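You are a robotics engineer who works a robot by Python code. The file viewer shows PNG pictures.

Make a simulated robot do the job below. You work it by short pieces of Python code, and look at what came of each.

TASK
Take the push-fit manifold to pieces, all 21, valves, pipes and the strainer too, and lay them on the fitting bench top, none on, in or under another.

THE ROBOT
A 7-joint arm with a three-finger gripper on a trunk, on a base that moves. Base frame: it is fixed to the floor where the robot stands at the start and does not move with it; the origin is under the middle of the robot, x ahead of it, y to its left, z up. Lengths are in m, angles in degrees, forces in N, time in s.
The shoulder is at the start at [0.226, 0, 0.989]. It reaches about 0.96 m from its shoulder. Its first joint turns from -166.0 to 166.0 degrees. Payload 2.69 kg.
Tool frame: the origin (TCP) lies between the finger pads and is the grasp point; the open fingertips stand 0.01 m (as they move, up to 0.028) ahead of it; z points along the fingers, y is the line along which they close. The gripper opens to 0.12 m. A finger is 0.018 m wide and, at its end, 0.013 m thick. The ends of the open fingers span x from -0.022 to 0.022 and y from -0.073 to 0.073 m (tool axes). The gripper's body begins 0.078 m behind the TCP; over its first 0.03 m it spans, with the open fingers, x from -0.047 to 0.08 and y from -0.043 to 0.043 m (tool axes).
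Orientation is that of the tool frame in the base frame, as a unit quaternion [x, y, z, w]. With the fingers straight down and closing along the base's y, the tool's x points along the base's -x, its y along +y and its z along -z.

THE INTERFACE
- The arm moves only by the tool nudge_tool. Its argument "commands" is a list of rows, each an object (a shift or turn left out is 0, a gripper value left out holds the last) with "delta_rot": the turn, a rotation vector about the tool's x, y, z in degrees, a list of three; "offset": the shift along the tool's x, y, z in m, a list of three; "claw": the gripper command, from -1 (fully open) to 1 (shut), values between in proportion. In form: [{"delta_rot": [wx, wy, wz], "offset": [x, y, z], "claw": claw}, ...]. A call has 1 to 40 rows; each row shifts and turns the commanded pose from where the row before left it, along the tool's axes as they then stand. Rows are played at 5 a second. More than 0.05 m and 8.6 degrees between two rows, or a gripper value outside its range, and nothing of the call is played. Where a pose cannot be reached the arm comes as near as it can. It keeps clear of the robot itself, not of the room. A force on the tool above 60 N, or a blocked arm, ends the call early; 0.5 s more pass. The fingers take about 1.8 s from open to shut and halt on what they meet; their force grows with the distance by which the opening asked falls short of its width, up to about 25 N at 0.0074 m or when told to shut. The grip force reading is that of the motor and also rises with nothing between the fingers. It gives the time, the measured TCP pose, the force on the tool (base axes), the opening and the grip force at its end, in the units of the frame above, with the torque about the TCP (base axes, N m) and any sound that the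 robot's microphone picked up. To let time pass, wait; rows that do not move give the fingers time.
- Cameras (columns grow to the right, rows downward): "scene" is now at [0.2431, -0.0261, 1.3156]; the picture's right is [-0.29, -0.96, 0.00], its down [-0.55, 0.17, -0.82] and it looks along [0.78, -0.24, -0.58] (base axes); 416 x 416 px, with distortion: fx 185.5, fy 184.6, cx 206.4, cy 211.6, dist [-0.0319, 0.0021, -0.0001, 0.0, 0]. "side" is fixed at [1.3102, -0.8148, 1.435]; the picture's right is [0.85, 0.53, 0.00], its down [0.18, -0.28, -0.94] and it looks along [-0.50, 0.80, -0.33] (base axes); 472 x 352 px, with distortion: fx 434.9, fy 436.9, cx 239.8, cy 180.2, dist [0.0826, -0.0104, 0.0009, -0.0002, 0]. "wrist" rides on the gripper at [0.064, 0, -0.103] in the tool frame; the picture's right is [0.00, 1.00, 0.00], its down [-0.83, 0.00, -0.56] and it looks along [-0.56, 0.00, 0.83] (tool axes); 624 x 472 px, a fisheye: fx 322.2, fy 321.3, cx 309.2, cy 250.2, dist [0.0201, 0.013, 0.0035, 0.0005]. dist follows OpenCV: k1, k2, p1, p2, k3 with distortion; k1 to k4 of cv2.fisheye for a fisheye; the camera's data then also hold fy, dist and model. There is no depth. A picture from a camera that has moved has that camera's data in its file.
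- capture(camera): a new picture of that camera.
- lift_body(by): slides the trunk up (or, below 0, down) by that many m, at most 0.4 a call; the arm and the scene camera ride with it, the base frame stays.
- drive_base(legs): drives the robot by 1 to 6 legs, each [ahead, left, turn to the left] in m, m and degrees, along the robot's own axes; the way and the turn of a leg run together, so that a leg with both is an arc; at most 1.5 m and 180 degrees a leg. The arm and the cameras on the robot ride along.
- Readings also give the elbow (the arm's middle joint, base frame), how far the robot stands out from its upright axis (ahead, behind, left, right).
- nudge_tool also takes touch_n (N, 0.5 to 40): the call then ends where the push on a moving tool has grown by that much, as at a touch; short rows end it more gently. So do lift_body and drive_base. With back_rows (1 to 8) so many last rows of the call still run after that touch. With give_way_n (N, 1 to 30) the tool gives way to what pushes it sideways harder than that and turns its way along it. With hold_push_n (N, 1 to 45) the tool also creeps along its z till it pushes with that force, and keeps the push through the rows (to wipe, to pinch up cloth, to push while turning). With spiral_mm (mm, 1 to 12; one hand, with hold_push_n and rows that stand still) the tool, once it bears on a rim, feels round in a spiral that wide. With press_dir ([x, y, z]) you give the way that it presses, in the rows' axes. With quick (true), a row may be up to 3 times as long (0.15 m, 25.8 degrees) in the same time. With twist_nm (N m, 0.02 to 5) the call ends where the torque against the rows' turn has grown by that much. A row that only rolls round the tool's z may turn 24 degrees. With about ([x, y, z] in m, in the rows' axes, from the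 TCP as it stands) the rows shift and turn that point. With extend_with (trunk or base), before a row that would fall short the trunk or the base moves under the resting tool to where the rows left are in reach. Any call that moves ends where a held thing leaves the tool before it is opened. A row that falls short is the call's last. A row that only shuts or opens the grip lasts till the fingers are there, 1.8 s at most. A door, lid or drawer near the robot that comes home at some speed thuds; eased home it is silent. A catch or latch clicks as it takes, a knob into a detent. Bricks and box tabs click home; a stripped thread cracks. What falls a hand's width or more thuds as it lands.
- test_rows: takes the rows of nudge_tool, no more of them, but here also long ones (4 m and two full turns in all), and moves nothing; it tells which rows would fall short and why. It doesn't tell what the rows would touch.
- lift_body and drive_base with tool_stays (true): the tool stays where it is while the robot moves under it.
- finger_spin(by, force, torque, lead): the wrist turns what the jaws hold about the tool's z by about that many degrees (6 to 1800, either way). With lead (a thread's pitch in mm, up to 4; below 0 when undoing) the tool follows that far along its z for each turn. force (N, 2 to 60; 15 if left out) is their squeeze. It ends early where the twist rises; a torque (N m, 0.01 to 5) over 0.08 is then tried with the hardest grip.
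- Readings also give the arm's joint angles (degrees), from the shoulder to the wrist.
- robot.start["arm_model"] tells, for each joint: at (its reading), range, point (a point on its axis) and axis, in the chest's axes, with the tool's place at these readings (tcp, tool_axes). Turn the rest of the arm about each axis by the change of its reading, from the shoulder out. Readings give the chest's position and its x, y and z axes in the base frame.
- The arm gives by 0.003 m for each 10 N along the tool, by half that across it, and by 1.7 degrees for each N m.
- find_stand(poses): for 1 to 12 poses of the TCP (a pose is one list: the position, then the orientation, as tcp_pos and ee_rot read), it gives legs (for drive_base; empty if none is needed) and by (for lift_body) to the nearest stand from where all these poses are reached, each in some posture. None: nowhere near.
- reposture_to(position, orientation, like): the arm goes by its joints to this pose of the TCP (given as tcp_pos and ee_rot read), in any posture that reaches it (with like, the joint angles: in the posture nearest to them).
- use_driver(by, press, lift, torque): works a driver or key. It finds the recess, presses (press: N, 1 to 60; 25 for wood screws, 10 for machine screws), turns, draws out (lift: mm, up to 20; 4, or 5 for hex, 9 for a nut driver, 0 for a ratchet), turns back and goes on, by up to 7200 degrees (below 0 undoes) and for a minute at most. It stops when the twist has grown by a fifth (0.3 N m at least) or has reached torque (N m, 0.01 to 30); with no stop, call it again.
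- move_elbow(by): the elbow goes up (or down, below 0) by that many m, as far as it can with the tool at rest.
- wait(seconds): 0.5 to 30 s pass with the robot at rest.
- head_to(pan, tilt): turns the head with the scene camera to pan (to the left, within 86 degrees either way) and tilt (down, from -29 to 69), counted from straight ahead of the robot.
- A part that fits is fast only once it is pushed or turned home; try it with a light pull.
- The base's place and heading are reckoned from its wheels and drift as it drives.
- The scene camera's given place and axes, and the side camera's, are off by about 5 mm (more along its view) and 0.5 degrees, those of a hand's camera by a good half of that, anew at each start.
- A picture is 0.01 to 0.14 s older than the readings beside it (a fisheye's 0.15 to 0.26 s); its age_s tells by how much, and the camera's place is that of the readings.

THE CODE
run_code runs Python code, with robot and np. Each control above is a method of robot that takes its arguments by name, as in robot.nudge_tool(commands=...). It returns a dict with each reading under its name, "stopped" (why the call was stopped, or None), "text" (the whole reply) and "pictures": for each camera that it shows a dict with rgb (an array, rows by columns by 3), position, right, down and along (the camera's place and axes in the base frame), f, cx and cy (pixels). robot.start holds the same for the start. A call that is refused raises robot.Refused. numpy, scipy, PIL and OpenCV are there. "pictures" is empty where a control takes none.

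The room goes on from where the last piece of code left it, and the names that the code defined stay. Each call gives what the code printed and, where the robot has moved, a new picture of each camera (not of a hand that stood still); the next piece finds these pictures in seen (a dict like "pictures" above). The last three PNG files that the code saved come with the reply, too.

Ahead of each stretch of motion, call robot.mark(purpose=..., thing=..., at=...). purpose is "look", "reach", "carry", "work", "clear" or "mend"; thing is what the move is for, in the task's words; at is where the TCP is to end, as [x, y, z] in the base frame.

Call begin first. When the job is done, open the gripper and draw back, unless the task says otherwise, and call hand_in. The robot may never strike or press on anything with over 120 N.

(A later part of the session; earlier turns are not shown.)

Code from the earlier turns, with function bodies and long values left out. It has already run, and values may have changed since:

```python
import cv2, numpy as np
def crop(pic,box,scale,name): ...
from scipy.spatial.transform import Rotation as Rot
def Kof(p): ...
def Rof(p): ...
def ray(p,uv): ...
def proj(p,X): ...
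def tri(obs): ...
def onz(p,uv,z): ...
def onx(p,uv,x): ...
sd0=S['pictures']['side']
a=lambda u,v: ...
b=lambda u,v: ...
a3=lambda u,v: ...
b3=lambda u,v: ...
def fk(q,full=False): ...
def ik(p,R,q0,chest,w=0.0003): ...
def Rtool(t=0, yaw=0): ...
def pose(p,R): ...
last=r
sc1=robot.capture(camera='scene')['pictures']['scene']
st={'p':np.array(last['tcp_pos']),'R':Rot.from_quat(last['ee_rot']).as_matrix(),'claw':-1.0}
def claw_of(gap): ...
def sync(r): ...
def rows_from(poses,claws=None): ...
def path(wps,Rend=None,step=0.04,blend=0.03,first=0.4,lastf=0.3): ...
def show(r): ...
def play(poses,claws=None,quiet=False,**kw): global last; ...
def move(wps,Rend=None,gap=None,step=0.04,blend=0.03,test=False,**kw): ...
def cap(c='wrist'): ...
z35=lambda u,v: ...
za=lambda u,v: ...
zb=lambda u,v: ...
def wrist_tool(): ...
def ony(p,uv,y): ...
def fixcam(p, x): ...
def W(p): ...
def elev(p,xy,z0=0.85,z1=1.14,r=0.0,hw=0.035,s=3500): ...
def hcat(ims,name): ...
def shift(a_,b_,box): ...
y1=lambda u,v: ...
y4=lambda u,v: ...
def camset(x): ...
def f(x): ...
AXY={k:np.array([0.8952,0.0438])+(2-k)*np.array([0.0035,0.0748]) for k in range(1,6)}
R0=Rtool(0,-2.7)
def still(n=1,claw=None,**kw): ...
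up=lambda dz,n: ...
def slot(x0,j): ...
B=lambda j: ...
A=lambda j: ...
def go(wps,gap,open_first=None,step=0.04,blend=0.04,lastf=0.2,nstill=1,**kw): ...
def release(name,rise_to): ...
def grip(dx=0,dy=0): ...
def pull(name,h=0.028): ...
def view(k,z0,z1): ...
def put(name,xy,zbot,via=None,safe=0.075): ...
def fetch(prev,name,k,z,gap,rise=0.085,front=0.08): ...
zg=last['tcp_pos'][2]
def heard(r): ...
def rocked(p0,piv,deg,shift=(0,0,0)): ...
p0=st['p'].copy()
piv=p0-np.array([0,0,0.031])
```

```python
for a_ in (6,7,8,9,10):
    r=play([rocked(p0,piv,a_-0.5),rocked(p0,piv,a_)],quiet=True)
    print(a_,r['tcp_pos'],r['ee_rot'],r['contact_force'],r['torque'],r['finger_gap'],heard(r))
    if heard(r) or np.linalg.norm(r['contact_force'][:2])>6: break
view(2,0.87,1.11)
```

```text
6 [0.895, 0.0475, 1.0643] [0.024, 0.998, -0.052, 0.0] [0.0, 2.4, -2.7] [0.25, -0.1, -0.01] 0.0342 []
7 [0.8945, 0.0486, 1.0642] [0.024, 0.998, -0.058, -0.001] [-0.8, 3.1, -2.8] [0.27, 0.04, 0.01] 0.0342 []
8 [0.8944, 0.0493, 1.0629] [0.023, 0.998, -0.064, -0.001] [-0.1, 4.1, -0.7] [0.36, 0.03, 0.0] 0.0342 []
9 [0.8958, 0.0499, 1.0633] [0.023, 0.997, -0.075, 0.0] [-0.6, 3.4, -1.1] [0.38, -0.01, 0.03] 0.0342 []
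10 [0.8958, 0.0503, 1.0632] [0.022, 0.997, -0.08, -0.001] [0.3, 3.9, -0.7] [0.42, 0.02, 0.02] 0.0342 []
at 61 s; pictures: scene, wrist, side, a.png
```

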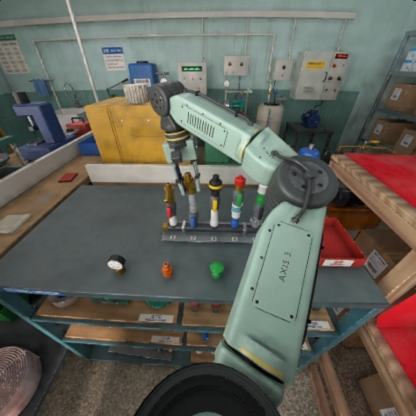

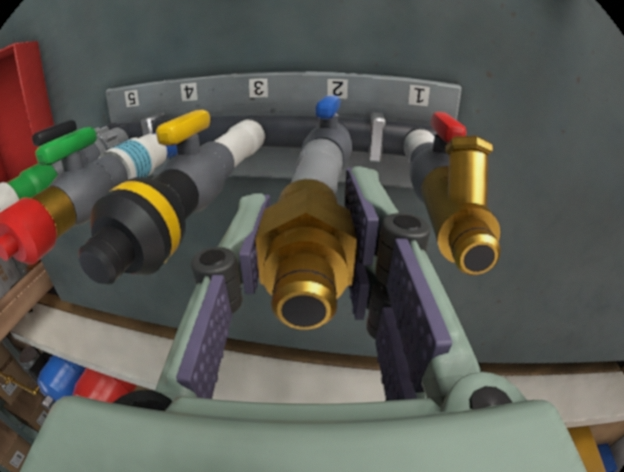

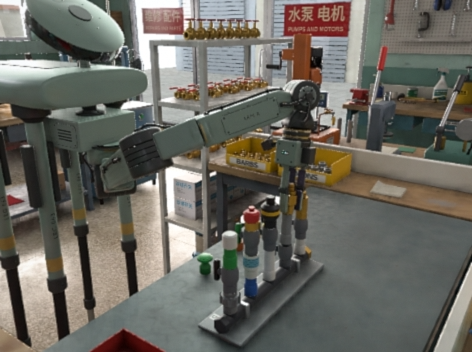

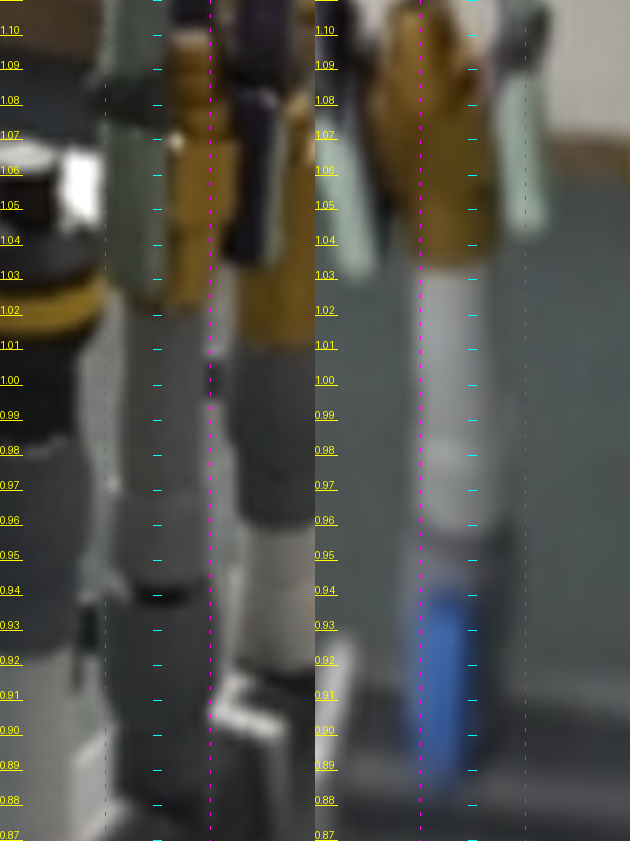

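```python
for a_ in (7,4,2,0,-2,-4):
    r=play([rocked(p0,piv,a_+1),rocked(p0,piv,a_),rocked(p0,piv,a_)],quiet=True)
    print(a_,r['tcp_pos'],r['ee_rot'],r['contact_force'],r['torque'],r['finger_gap'],heard(r))
    if a_==0: view(2,0.87,1.11)
    if heard(r) or np.linalg.norm(r['contact_force'][:2])>6: break
```

```text
7 [0.8944, 0.0474, 1.0634] [0.022, 0.998, -0.063, -0.002] [0.8, -0.6, -1.7] [0.02, 0.08, -0.02] 0.0342 []
4 [0.8952, 0.0459, 1.0635] [0.023, 0.999, -0.037, -0.003] [0.4, -0.8, -2.7] [-0.04, 0.05, 0.02] 0.0342 []
2 [0.8954, 0.0435, 1.065] [0.023, 1.0, -0.02, 0.0] [-0.2, -1.0, -1.8] [-0.05, 0.02, 0.01] 0.0342 []
0 [0.8956, 0.043, 1.0645] [0.024, 1.0, -0.002, 0.0] [0.5, -1.2, -2.2] [-0.13, 0.02, 0.0] 0.0342 []
-2 [0.8948, 0.0432, 1.0636] [0.024, 1.0, 0.015, -0.001] [-0.5, -1.2, -2.6] [-0.11, 0.03, -0.02] 0.0342 []
-4 [0.8949, 0.0433, 1.0657] [0.023, 0.999, 0.035, 0.001] [-0.4, -2.0, -2.1] [-0.16, 0.01, 0.01] 0.0342 []
at 65 s; pictures: scene, wrist, side, a.png
```

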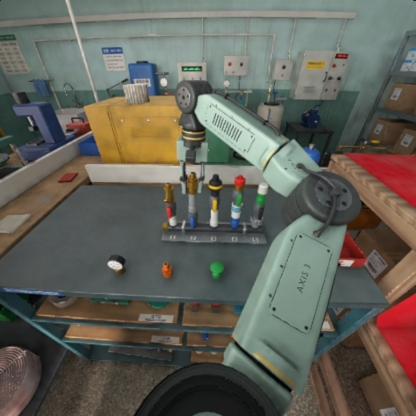

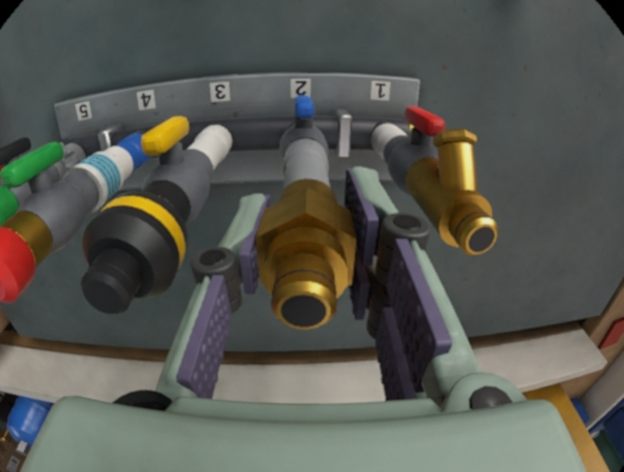

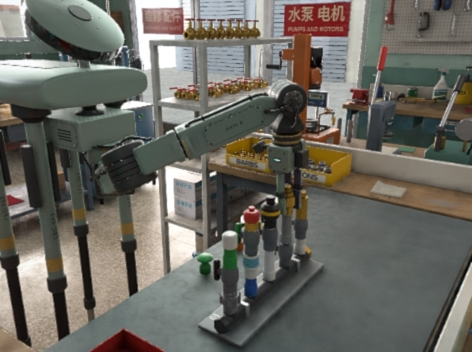

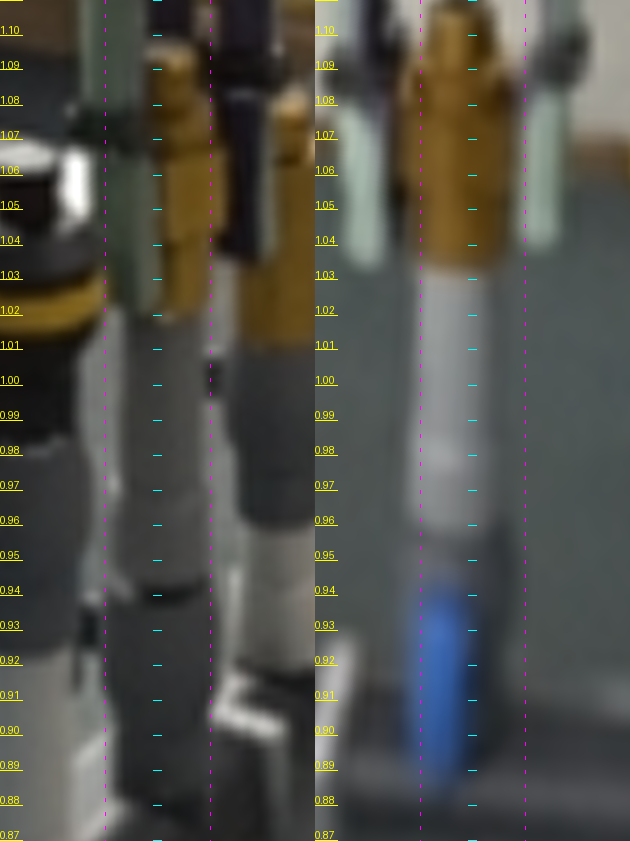

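```python
pz=lambda z:np.array([p0[0],p0[1],z])
r=play([rocked(p0,piv,-2),(pz(1.062),R0),(pz(1.059),R0),(pz(1.0565),R0),(pz(1.054),R0),(pz(1.054),R0)])
assert 'snap' in r['text']
robot.mark(purpose="work",thing="brass check valve on stack 2",at=[0.895,0.0444,1.087])
r=play([(pz(1.058),R0),(pz(1.0615),R0)])
def rk(z,deg,h=0.036): return rocked(pz(z),pz(z-h),deg)
z=1.0615;prev=0
for a_ in (4,-4,4,-4):
    r=play([rk(z,(prev+a_)/2),rk(z,a_),rk(z,a_)],quiet=True);prev=a_
    print(a_,z,r['tcp_pos'],r['ee_rot'],r['contact_force'],r['torque'],r['finger_gap'],heard(r))
    if heard(r): break
    if r['contact_force'][2]>-8: z+=0.001
view(2,0.87,1.11)
```

```text
t 66.3 tcp [0.8941, 0.0449, 1.0588] rot [0.024, 1.0, 0.0, 0.004] F [-0.3, -0.2, 9.7] T [0.01, 0.01, 0.01] gap 0.0342 grip 24.3 stop None
   > joints allow a turn about the tool's z of: [120.0, -220.0]
   > heard: snap
t 67.0 tcp [0.8948, 0.0438, 1.0599] rot [0.023, 1.0, 0.0, 0.0] F [-0.7, -0.3, -7.6] T [0.0, 0.03, -0.01] gap 0.0342 grip 25.2 stop None
   > joints allow a turn about the tool's z of: [120.0, -220.0]
4 1.0615 [0.8955, 0.0472, 1.0591] [0.023, 0.999, -0.035, -0.001] [-1.1, 1.1, -8.3] [0.11, 0.02, -0.01] 0.0342 []
-4 1.0615 [0.8954, 0.0403, 1.061] [0.023, 0.999, 0.029, 0.001] [-0.1, -2.0, -5.1] [-0.13, -0.01, -0.01] 0.0342 []
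4 1.0625 [0.8959, 0.0475, 1.0619] [0.023, 0.999, -0.032, -0.001] [-0.9, 1.1, -7.2] [0.1, 0.04, -0.03] 0.0342 []
-4 1.0635 [0.8958, 0.0407, 1.0631] [0.023, 0.999, 0.029, 0.001] [0.0, -1.8, -7.8] [-0.13, 0.04, 0.0] 0.0342 []
at 70 s; pictures: scene, wrist, side, a.png
```

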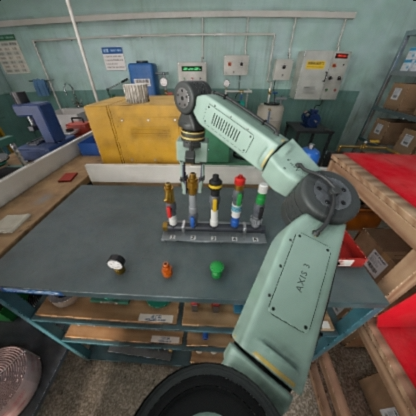

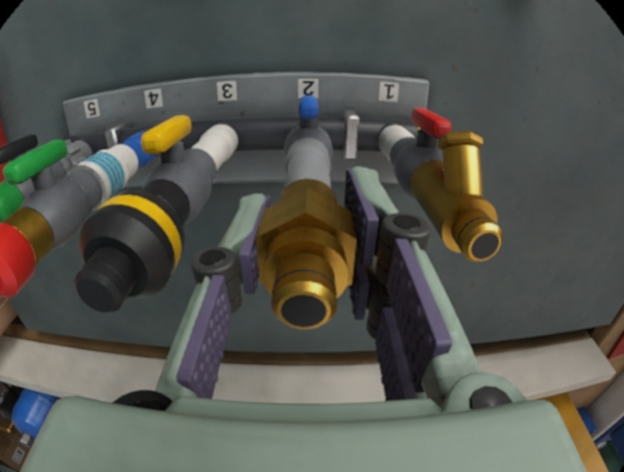

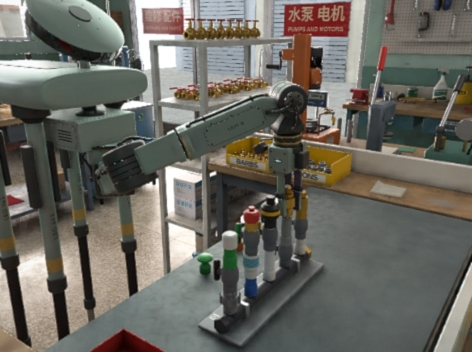

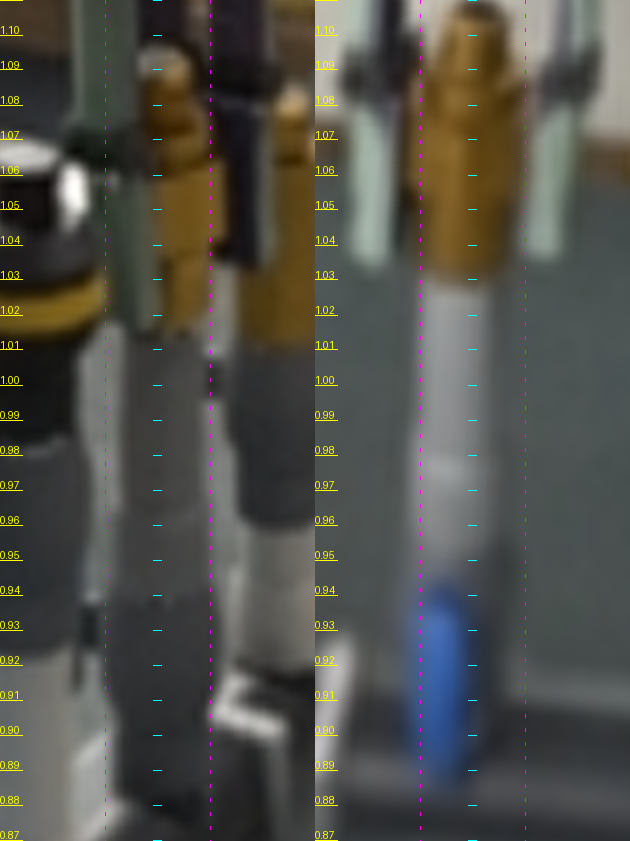

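```python
for a_ in (4,-4,4,-4,4,-4):
    z+=0.001
    r=play([rk(z,(prev+a_)/2),rk(z,a_)],quiet=True);prev=a_
    print(a_,z,r['tcp_pos'],r['ee_rot'],r['contact_force'],r['torque'],r['finger_gap'],heard(r))
    if heard(r) or r['contact_force'][2]<-11.5: break
view(2,0.87,1.11)
```

```text
4 1.0654999999999997 [0.8964, 0.0477, 1.0634] [0.023, 0.999, -0.036, -0.001] [-0.4, 0.7, -7.7] [0.01, 0.01, -0.01] 0.0342 []
-4 1.0664999999999996 [0.8952, 0.0422, 1.0655] [0.022, 0.999, 0.032, 0.002] [0.0, -1.1, -5.6] [-0.08, -0.02, -0.04] 0.0342 []
4 1.0674999999999994 [0.8952, 0.0477, 1.0668] [0.023, 0.999, -0.036, -0.001] [0.4, 0.3, -3.6] [0.03, 0.0, -0.03] 0.0342 []
-4 1.0684999999999993 [0.8942, 0.0416, 1.0686] [0.023, 0.999, 0.035, 0.002] [-0.3, -0.9, -3.1] [-0.02, -0.01, -0.02] 0.0342 []
4 1.0694999999999992 [0.8953, 0.0478, 1.0681] [0.023, 0.999, -0.037, -0.002] [0.7, 0.7, -1.7] [-0.02, 0.0, 0.02] 0.0342 ['heard: pop']
at 74 s; pictures: scene, wrist, side, a.png
```

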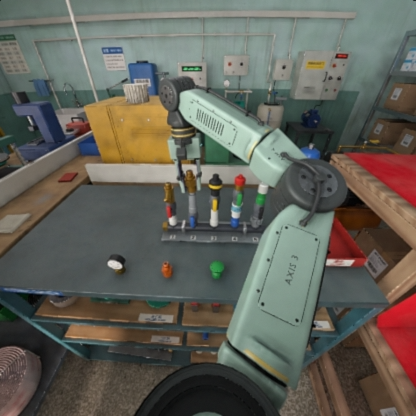

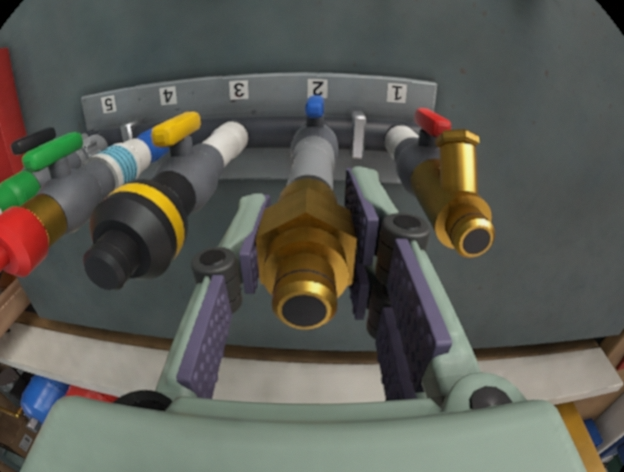

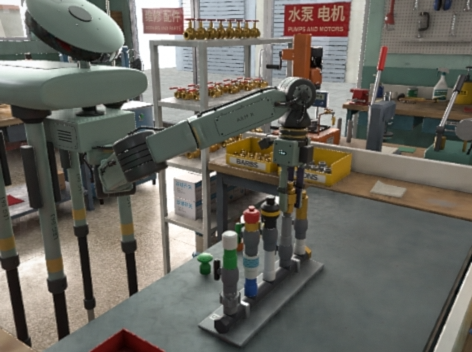

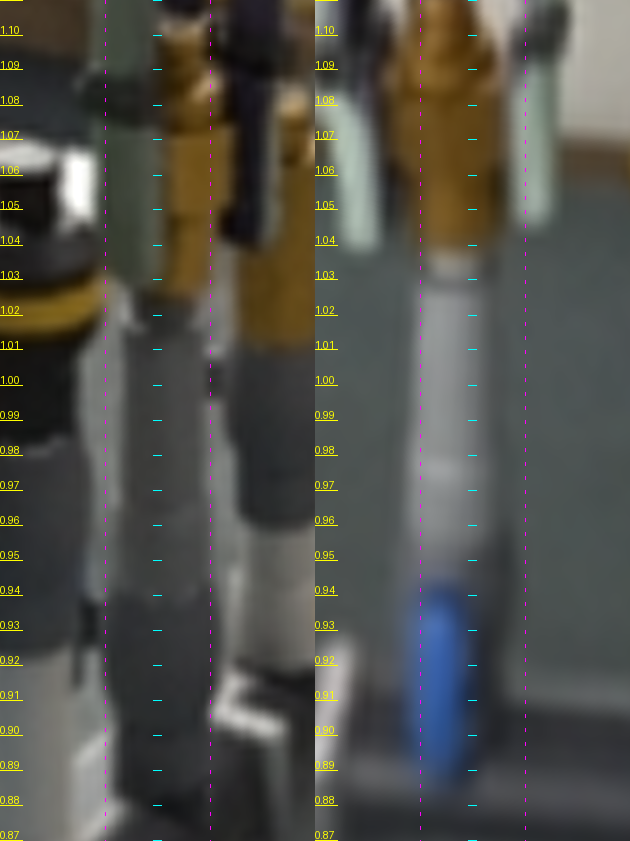

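```python
r=play([rk(1.071,1.5),(pz(1.075),R0),(pz(1.081),R0),(pz(1.0865),R0)])
view(2,0.90,1.13)
```

```text
t 75.0 tcp [0.8953, 0.0449, 1.0857] rot [0.023, 1.0, -0.003, 0.002] F [0.0, 0.2, -2.2] T [0.01, 0.01, -0.02] gap 0.0342 grip 24.4 stop None
   > joints allow a turn about the tool's z of: [120.0, -220.0]
at 75 s; pictures: scene, wrist, side, a.png
```

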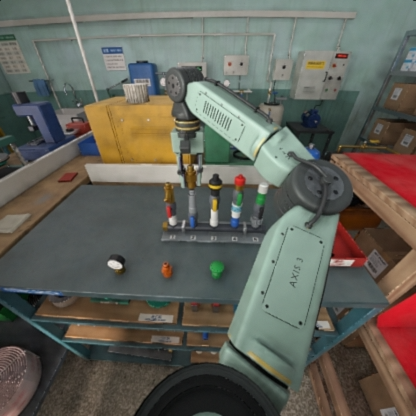

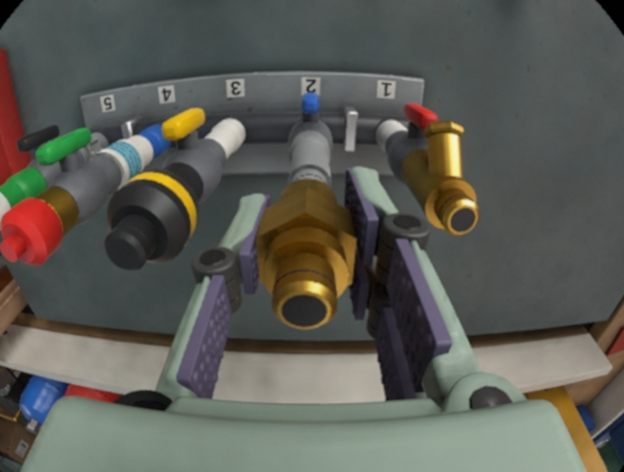

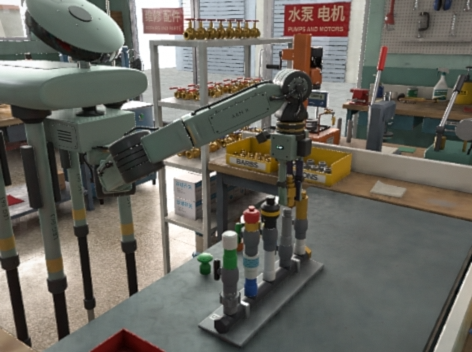

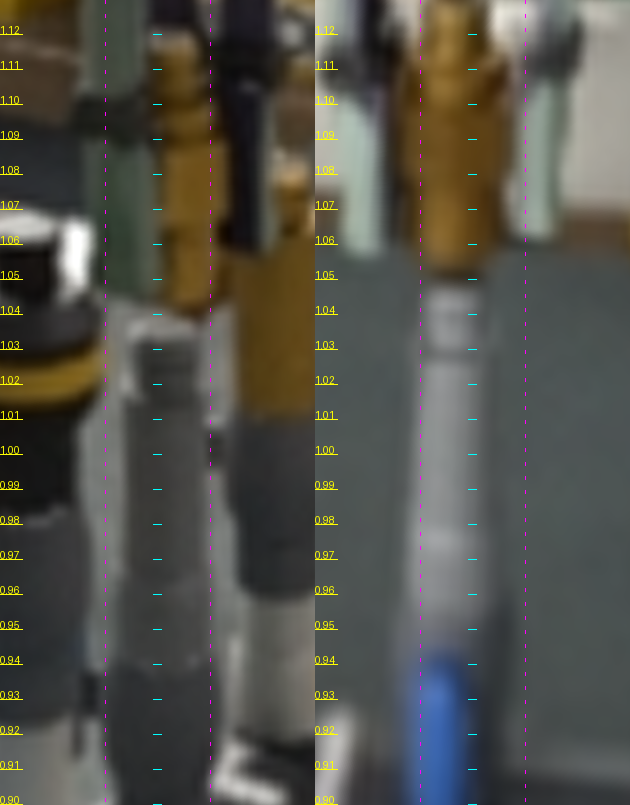

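```python
def wiggle(name,zbot,amp=4.5,h=0.028):
    """rock the gripped part about its own socket under a light pull, then lift it off"""
    p=st['p'].copy();p[2]=zg
    robot.mark(purpose="work",thing=name,at=[*p[:2],p[2]+h])
    hh=zg-(zbot+0.008)
    def one(dz,deg):
        q=p+np.array([0,0,dz]);return rocked(q,q-np.array([0,0,hh]),deg)
    seq=[(0.002,amp/2),(0.003,amp),(0.0036,0),(0.0042,-amp),(0.0048,0),(0.0054,amp),(0.006,0),(0.0067,-amp),(0.0074,0),(0.0082,amp),(0.009,0),(0.010,-amp*0.7),(0.0125,0),(0.0175,0),(0.0235,0),(h,0)]
    P_=[one(*s) for s in seq]
    t=robot.test_rows(commands=rows_from(P_))['text'];assert 'every row is in reach' in t,t
    return play(P_)
def take(name,lo,hi,zbot,rock=True):
    global zg
    r=grip();zg=last['tcp_pos'][2]
    assert lo<r['finger_gap']<hi and np.linalg.norm(r['contact_force'])<12,'grip'
    return wiggle(name,zbot) if rock else pull(name)
def fetch(prev,name,k,z,gap,rise=0.085,front=0.08):
    xy=st['p'][:2].copy();z0=st['p'][2]
    release(prev,z0+rise)
    tgt=(*AXY[k],z)
    robot.mark(purpose="reach",thing=name,at=list(tgt))
    r=go([(*xy,z0+rise+0.02),(AXY[k][0]-front,AXY[k][1]+0.047*front,z+0.008),tgt],gap,blend=0.045,nstill=0)
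    assert not r['stopped'] and np.linalg.norm(np.array(r['tcp_pos'])-tgt)<0.004 and np.linalg.norm(r['contact_force'])<3,'reach'
    return r
put("brass check valve",B(2),1.018)
fetch("brass check valve","red air vent on stack 4",4,1.083,0.052)
r=take("red air vent on stack 4",0.027,0.038,1.042)
view(4,0.87,1.15)
```

```text
t 79.1 tcp [0.7182, 0.1937, 0.8855] rot [0.023, 1.0, -0.003, 0.002] F [0.9, 0.6, -1.4] T [0.0, 0.01, 0.02] gap 0.0342 grip 24.7 stop stopped in row 5: the force on the tool changed by as much as was asked; the commanded pose now lies on the row's line, as far along as the tool got
   > joints allow a turn about the tool's z of: [80.0, -260.0]
   > stopped in row 5: the force on the tool changed by as much as was asked; the commanded pose now lies on the row's line, as far along as the tool got
brass check valve touch at 0.8855 expected 0.8873
t 83.1 tcp [0.8878, -0.1045, 1.0826] rot [0.022, 1.0, -0.001, 0.001] F [0.2, 0.4, 1.6] T [-0.01, 0.0, 0.01] gap 0.0516 grip 0.0 stop None
   > joints allow a turn about the tool's z of: [140.0, -200.0]
t 84.0 tcp [0.8876, -0.1047, 1.0827] rot [0.024, 1.0, -0.002, 0.003] F [0.3, -0.4, 1.4] T [0.02, -0.01, 0.0] gap 0.0326 grip 24.6 stop None
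   > mean force: [0.28, 0.01, 0.88]
   > joints allow a turn about the tool's z of: [140.0, -200.0]
t 87.7 tcp [0.8878, -0.104, 1.1105] rot [0.024, 1.0, 0.0, 0.001] F [0.2, 0.5, -1.6] T [-0.01, -0.03, -0.01] gap 0.0326 grip 24.9 stop None
   > joints allow a turn about the tool's z of: [140.0, -200.0]
   > heard: pop
at 88 s; pictures: scene, wrist, side, a.png
```

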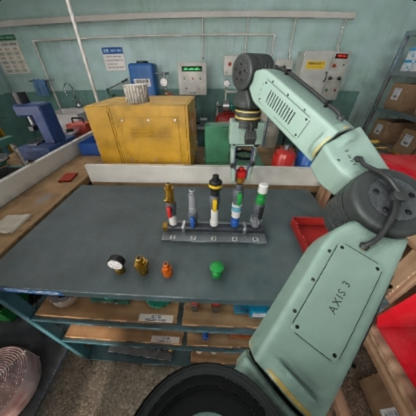

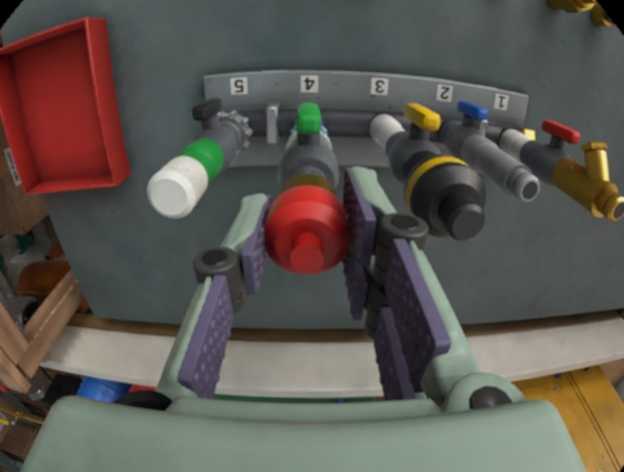

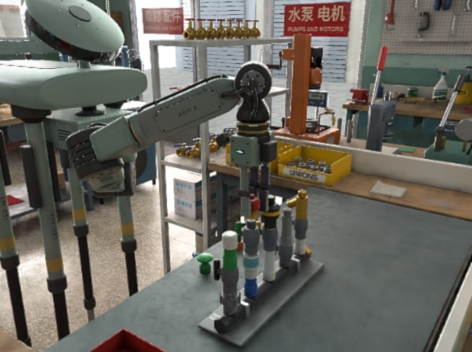

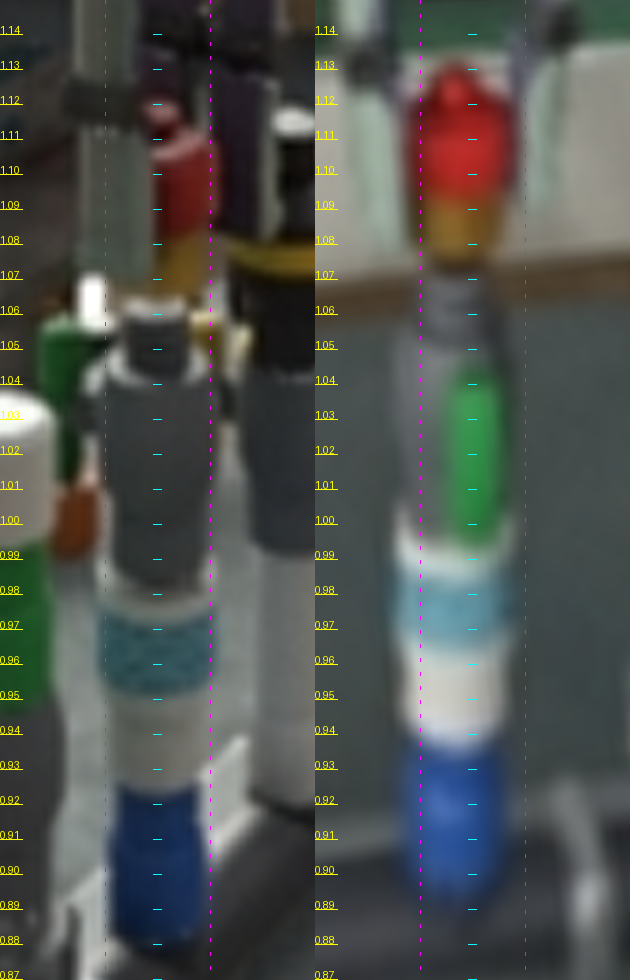

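```python
put("red air vent",B(-2),1.042)
fetch("red air vent","black and yellow fitting on stack 3",3,1.060,0.058)
r=take("black and yellow fitting on stack 3",0.035,0.046,1.018)
view(3,0.87,1.15)
```

```text
t 91.4 tcp [0.7047, -0.107, 0.8868] rot [0.024, 1.0, 0.0, 0.002] F [0.6, -0.5, 0.1] T [0.03, -0.02, 0.04] gap 0.0326 grip 24.4 stop stopped in row 4: the force on the tool changed by as much as was asked; the commanded pose now lies on the row's line, as far along as the tool got
   > joints allow a turn about the tool's z of: [110.0, -220.0]
   > stopped in row 4: the force on the tool changed by as much as was asked; the commanded pose now lies on the row's line, as far along as the tool got
red air vent touch at 0.8868 expected 0.8872
t 94.7 tcp [0.8915, -0.029, 1.0602] rot [0.024, 1.0, 0.0, 0.001] F [-0.1, -0.7, 0.5] T [-0.01, 0.0, 0.0] gap 0.0576 grip 0.0 stop None
   > joints allow a turn about the tool's z of: [130.0, -210.0]
t 95.9 tcp [0.8914, -0.0295, 1.0602] rot [0.024, 1.0, 0.0, 0.002] F [0.5, -0.7, 0.4] T [-0.01, 0.01, 0.0] gap 0.0405 grip 24.3 stop None
   > mean force: [0.1, 0.12, -0.09]
   > joints allow a turn about the tool's z of: [130.0, -210.0]
t 99.4 tcp [0.8915, -0.0294, 1.0895] rot [0.024, 1.0, -0.004, 0.001] F [0.0, -0.1, -0.2] T [-0.01, -0.02, 0.01] gap 0.0405 grip 24.4 stop None
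   > joints allow a turn about the tool's z of: [130.0, -210.0]
   > heard: pop
at 99 s; pictures: scene, wrist, side, a.png
```

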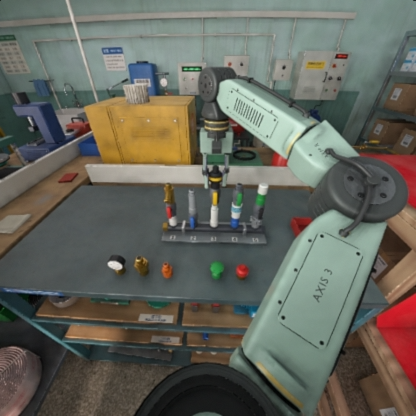

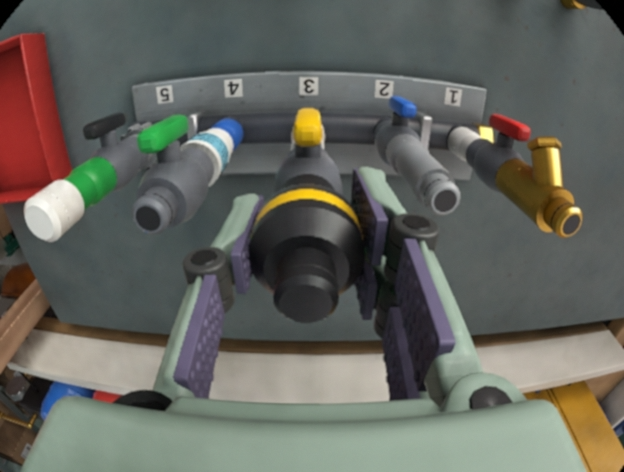

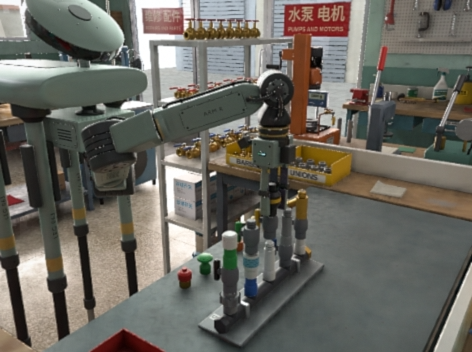

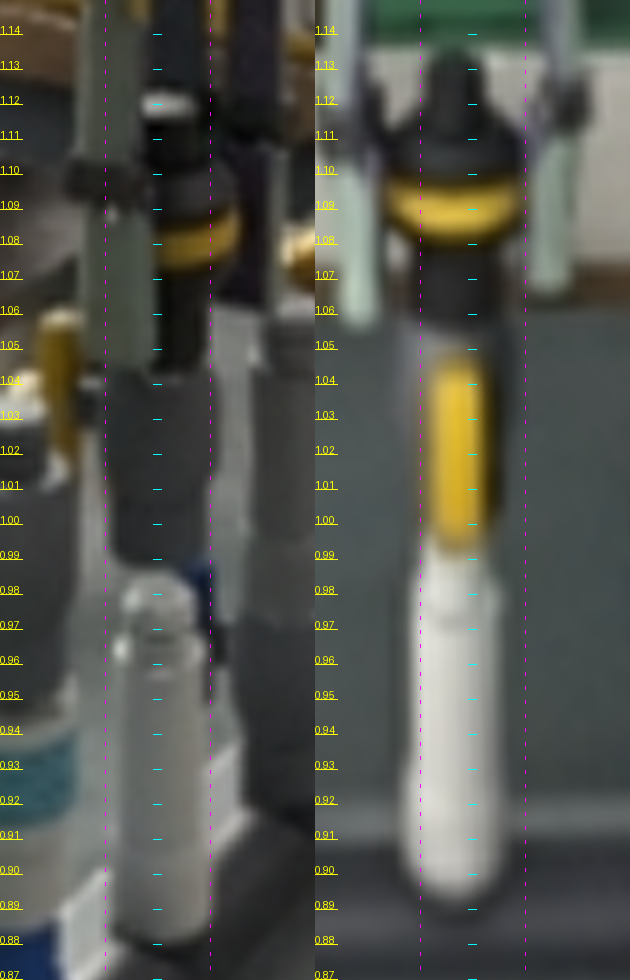

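```python
p0=st['p'].copy();print(p0,zg)
robot.mark(purpose="mend",thing="yellow valve with the fitting on stack 3",at=[*p0[:2],zg])
r=play([(pz(zg+dz),R0) for dz in (0.023,0.018,0.013,0.008,0.003,0.0,-0.002,-0.004,-0.004)],touch_n=16)
assert 'snap' in r['text']
st['p'][:2]=p0[:2];st['R']=R0
zs=r['tcp_pos'][2]
robot.mark(purpose="work",thing="black and yellow fitting on stack 3",at=[*p0[:2],zg+0.028])
z=zg+0.002;prev=0;hh=zg-1.024
r=play([(pz(zg-0.001),R0),(pz(z),R0)])
for i,a_ in enumerate((5,-5)):
    r=play([rk(z,(prev+a_)/2,hh),rk(z,a_,hh),rk(z,a_,hh)],quiet=True);prev=a_
    print(a_,z,r['tcp_pos'],r['ee_rot'],r['contact_force'],r['torque'],r['finger_gap'],heard(r))
    crop(cap(),(200,80,420,340),3,'b.png' if i else 'c.png')
    if heard(r): break
view(3,0.87,1.12)
```

```text
[ 0.8925 -0.0302  1.0882] 1.0602
t 101.4 tcp [0.8901, -0.0282, 1.063] rot [0.023, 1.0, -0.002, 0.004] F [1.0, 0.5, 14.9] T [0.01, -0.04, 0.01] gap 0.0405 grip 24.5 stop None
   > joints allow a turn about the tool's z of: [130.0, -210.0]
Traceback (most recent call last):
  File "code38", line 5, in <module>
    assert 'snap' in r['text']
           ^^^^^^^^^^^^^^^^^^^
AssertionError
at 101 s; pictures: scene, wrist, side
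```

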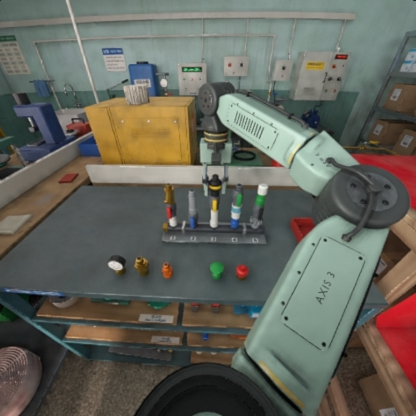

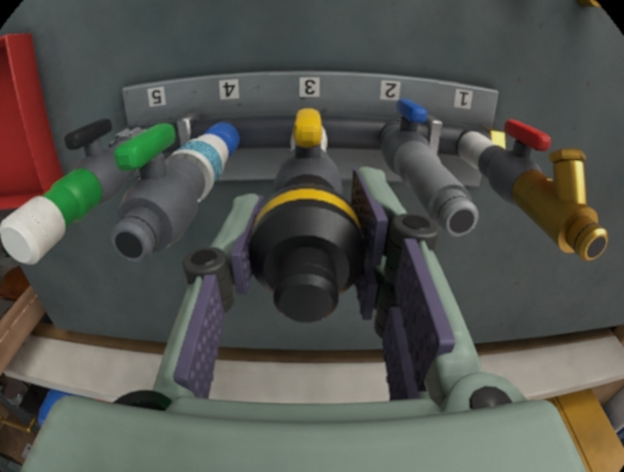

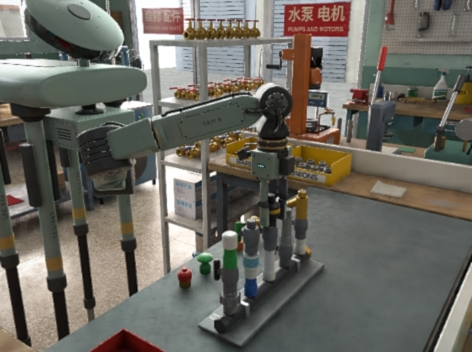

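```python
sd=cap('side');sc=cap('scene')
hcat([elev(sd0,AXY[3],z0=0.87,z1=1.10,s=4500,hw=0.03),elev(sd,AXY[3],z0=0.87,z1=1.10,s=4500,hw=0.03),elev(sc1,AXY[3],z0=0.87,z1=1.10,s=4500,hw=0.03),elev(sc,AXY[3],z0=0.87,z1=1.10,s=4500,hw=0.03)],'a.png')
print(st['p'],last['text'])
```

```text
[ 0.8925 -0.0302  1.0562] time_s: 101.4
tcp_pos: [0.8901, -0.0282, 1.063]
ee_rot: [0.023, 1.0, -0.002, 0.004]
contact_force: [1.0, 0.5, 14.9]
torque: [0.01, -0.04, 0.01]
finger_gap: 0.0405
grip_force: 24.5
joint angles: [49.0, 114.8, -77.4, 82.2, 113.2, -104.5, 41.8]
elbow: [0.6019, -0.2187, 1.1955]
joints allow a turn about the tool's z of: [130.0, -210.0]
trunk travel left (down, up): [-0.611, 0.002]
robot x, y, heading: [0.1386, -0.0016, 0.1]
stands out: [0.803, 0.306, 0.306, 0.306]
chest position: [0.2633, 0.0009, 1.0367]
chest axes: [[1.0, 0.0012, 0.0012], [-0.0012, 1.0, -0.0001], [-0.0012, 0.0001, 1.0]]
head pan, tilt: [0.0, 38.0]
at 101 s; pictures: a.png
```

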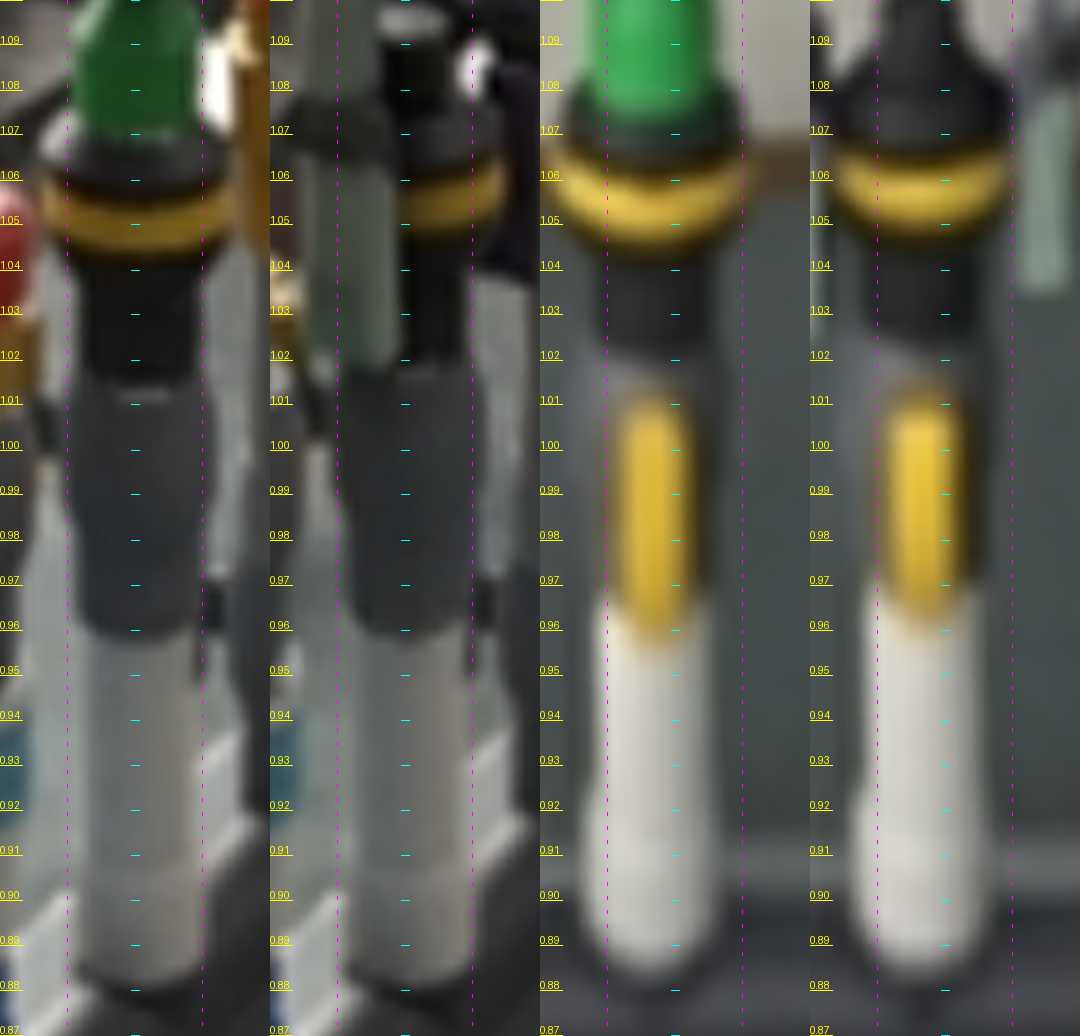

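```python
robot.mark(purpose="work",thing="black and yellow fitting on stack 3",at=[*p0[:2],zg+0.028])
r=play([(pz(1.060),R0),(pz(1.0635),R0),(pz(1.0655),R0),(pz(1.0655),R0),(pz(1.0655),R0)])
```

```text
t 102.5 tcp [0.8915, -0.0307, 1.0625] rot [0.023, 1.0, -0.002, -0.001] F [-0.7, 0.6, -5.9] T [0.04, 0.05, 0.01] gap 0.0405 grip 24.8 stop None
   > mean force: [-0.59, 0.51, -4.96]
   > joints allow a turn about the tool's z of: [130.0, -210.0]
at 103 s; pictures: scene, wrist, side
```

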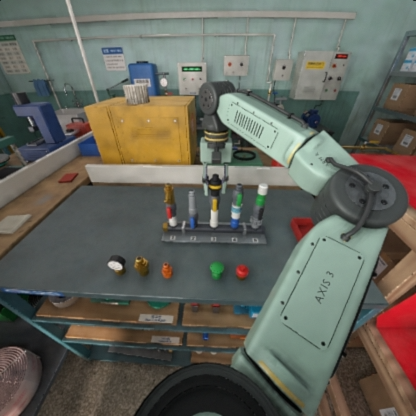

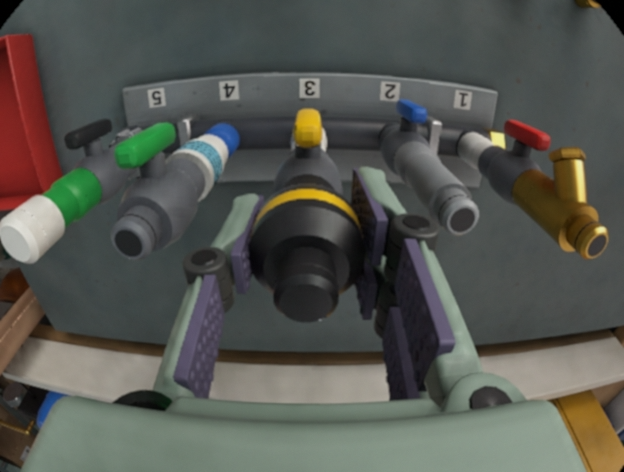

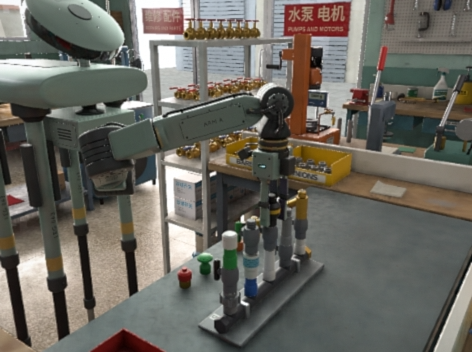

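```python
z=1.0662;prev=0;hh=zg-1.024;ims=[]
for i,a_ in enumerate((5,-5,5,-5)):
    r=play([rk(z,(prev+a_)/2,hh),rk(z,a_,hh)],quiet=True);prev=a_
    print(a_,round(z,4),r['tcp_pos'],r['ee_rot'],r['contact_force'],r['torque'],r['finger_gap'],heard(r))
    ims.append(elev(cap('scene'),AXY[3],z0=0.87,z1=1.10,s=4500,hw=0.03))
    if heard(r): break
    z+=float(np.clip((r['contact_force'][2]+7.0)/2300,0,0.0015))
hcat(ims+[elev(cap('side'),AXY[3],z0=0.87,z1=1.10,s=4500,hw=0.03)],'a.png')
```

```text
5 1.0662 [0.8922, -0.025, 1.0648] [0.022, 0.999, -0.035, -0.003] [-2.1, 3.4, -6.0] [0.47, 0.06, -0.05] 0.0405 []
-5 1.0666 [0.8926, -0.0357, 1.0668] [0.025, 0.999, 0.036, 0.002] [0.1, -3.9, -3.8] [-0.45, 0.03, 0.0] 0.0405 []
5 1.068 [0.895, -0.0244, 1.0669] [0.022, 0.999, -0.038, 0.0] [-0.7, 7.0, -3.9] [0.45, 0.01, -0.01] 0.0405 []
-5 1.0694 [0.8922, -0.0367, 1.0682] [0.025, 0.999, 0.037, 0.002] [-0.8, -5.1, -1.7] [-0.42, 0.02, -0.01] 0.0405 []
at 106 s; pictures: scene, wrist, side, a.png
```

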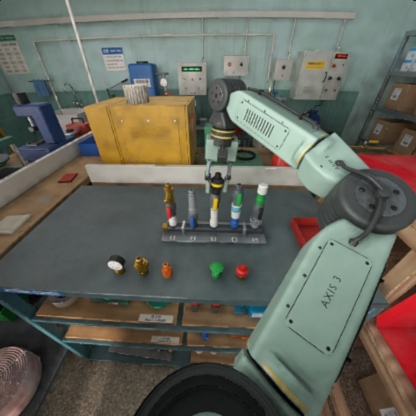

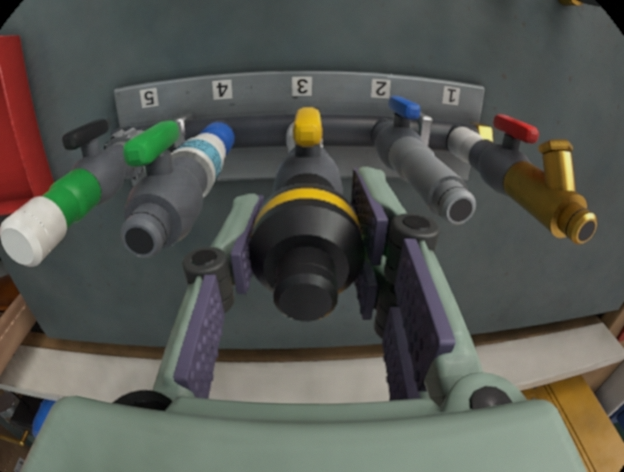

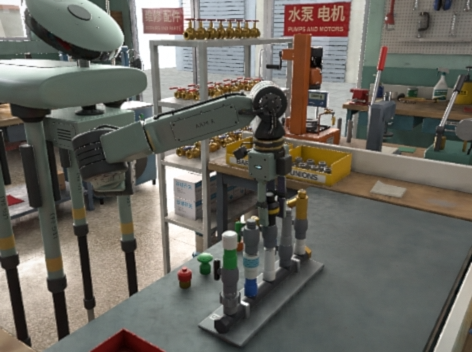

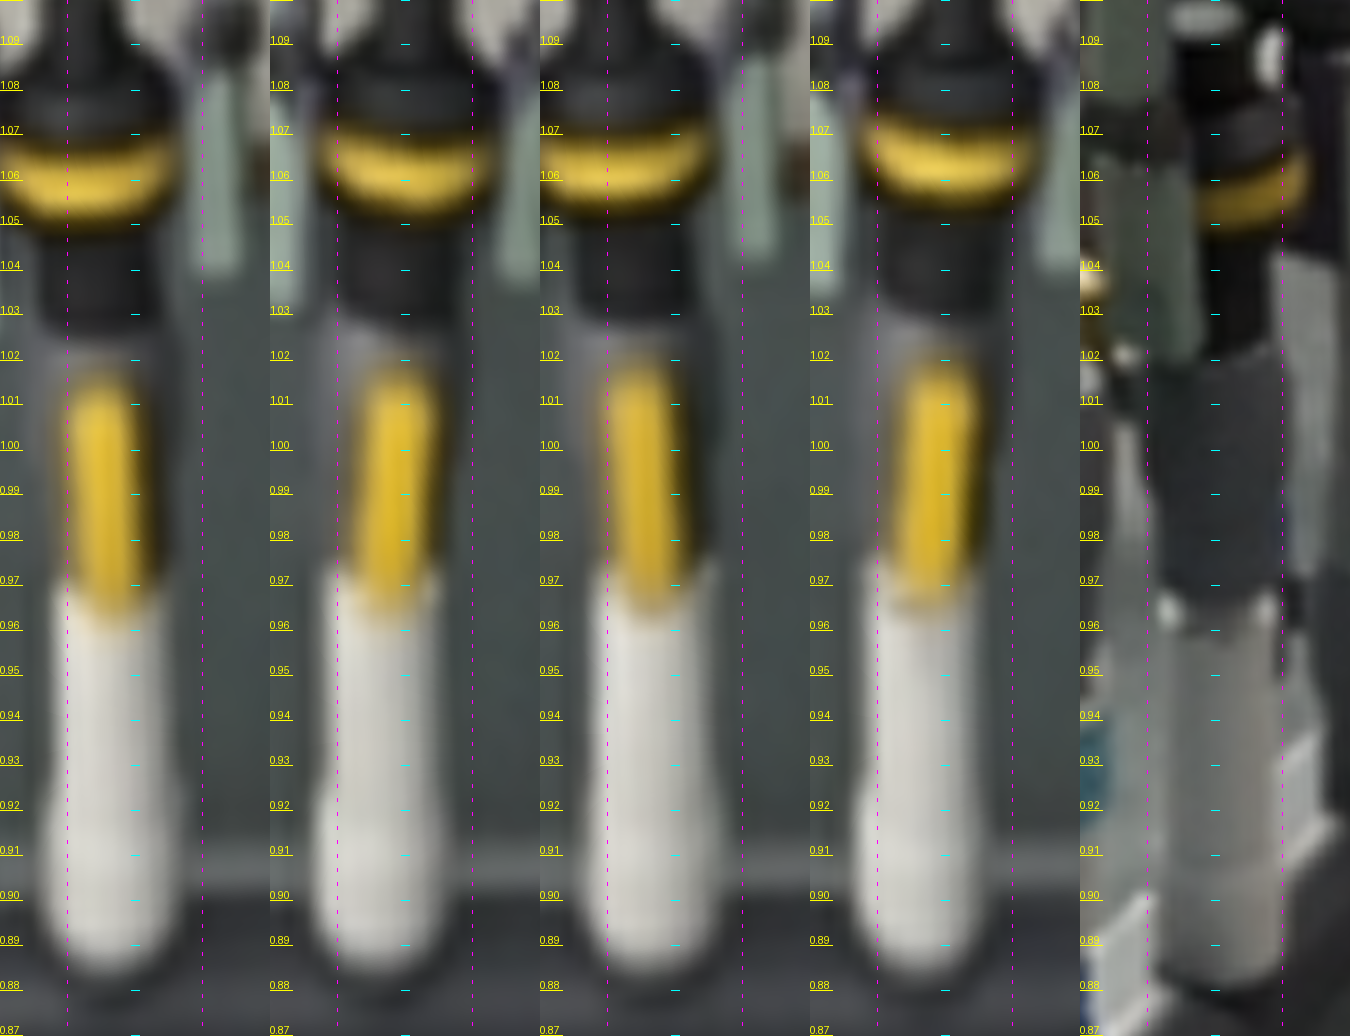

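```python
robot.mark(purpose="mend",thing="yellow valve with the fitting on stack 3",at=[*p0[:2],zg])
hl=zg-0.968
r=play([rk(1.068,-2.5,hh),(pz(1.065),R0),(pz(1.061),R0),rk(1.057,1.5,hl),rk(1.054,-1.5,hl),rk(1.052,1.5,hl),rk(1.051,-1,hl),(pz(1.050),R0),(pz(1.050),R0),(pz(1.050),R0)])
sd=cap('side')
hcat([elev(sd0,AXY[3],z0=0.87,z1=1.10,s=4500,hw=0.03),elev(sd,AXY[3],z0=0.87,z1=1.10,s=4500,hw=0.03)],'a.png')
```

```text
t 107.8 tcp [0.8913, -0.0299, 1.0622] rot [0.025, 1.0, 0.001, 0.005] F [1.1, -1.1, 19.8] T [-0.06, 0.07, -0.04] gap 0.0405 grip 24.5 stop None
   > mean force: [0.37, -0.77, 19.51]
   > joints allow a turn about the tool's z of: [130.0, -210.0]
   > heard: snap
at 108 s; pictures: scene, wrist, side, a.png
```

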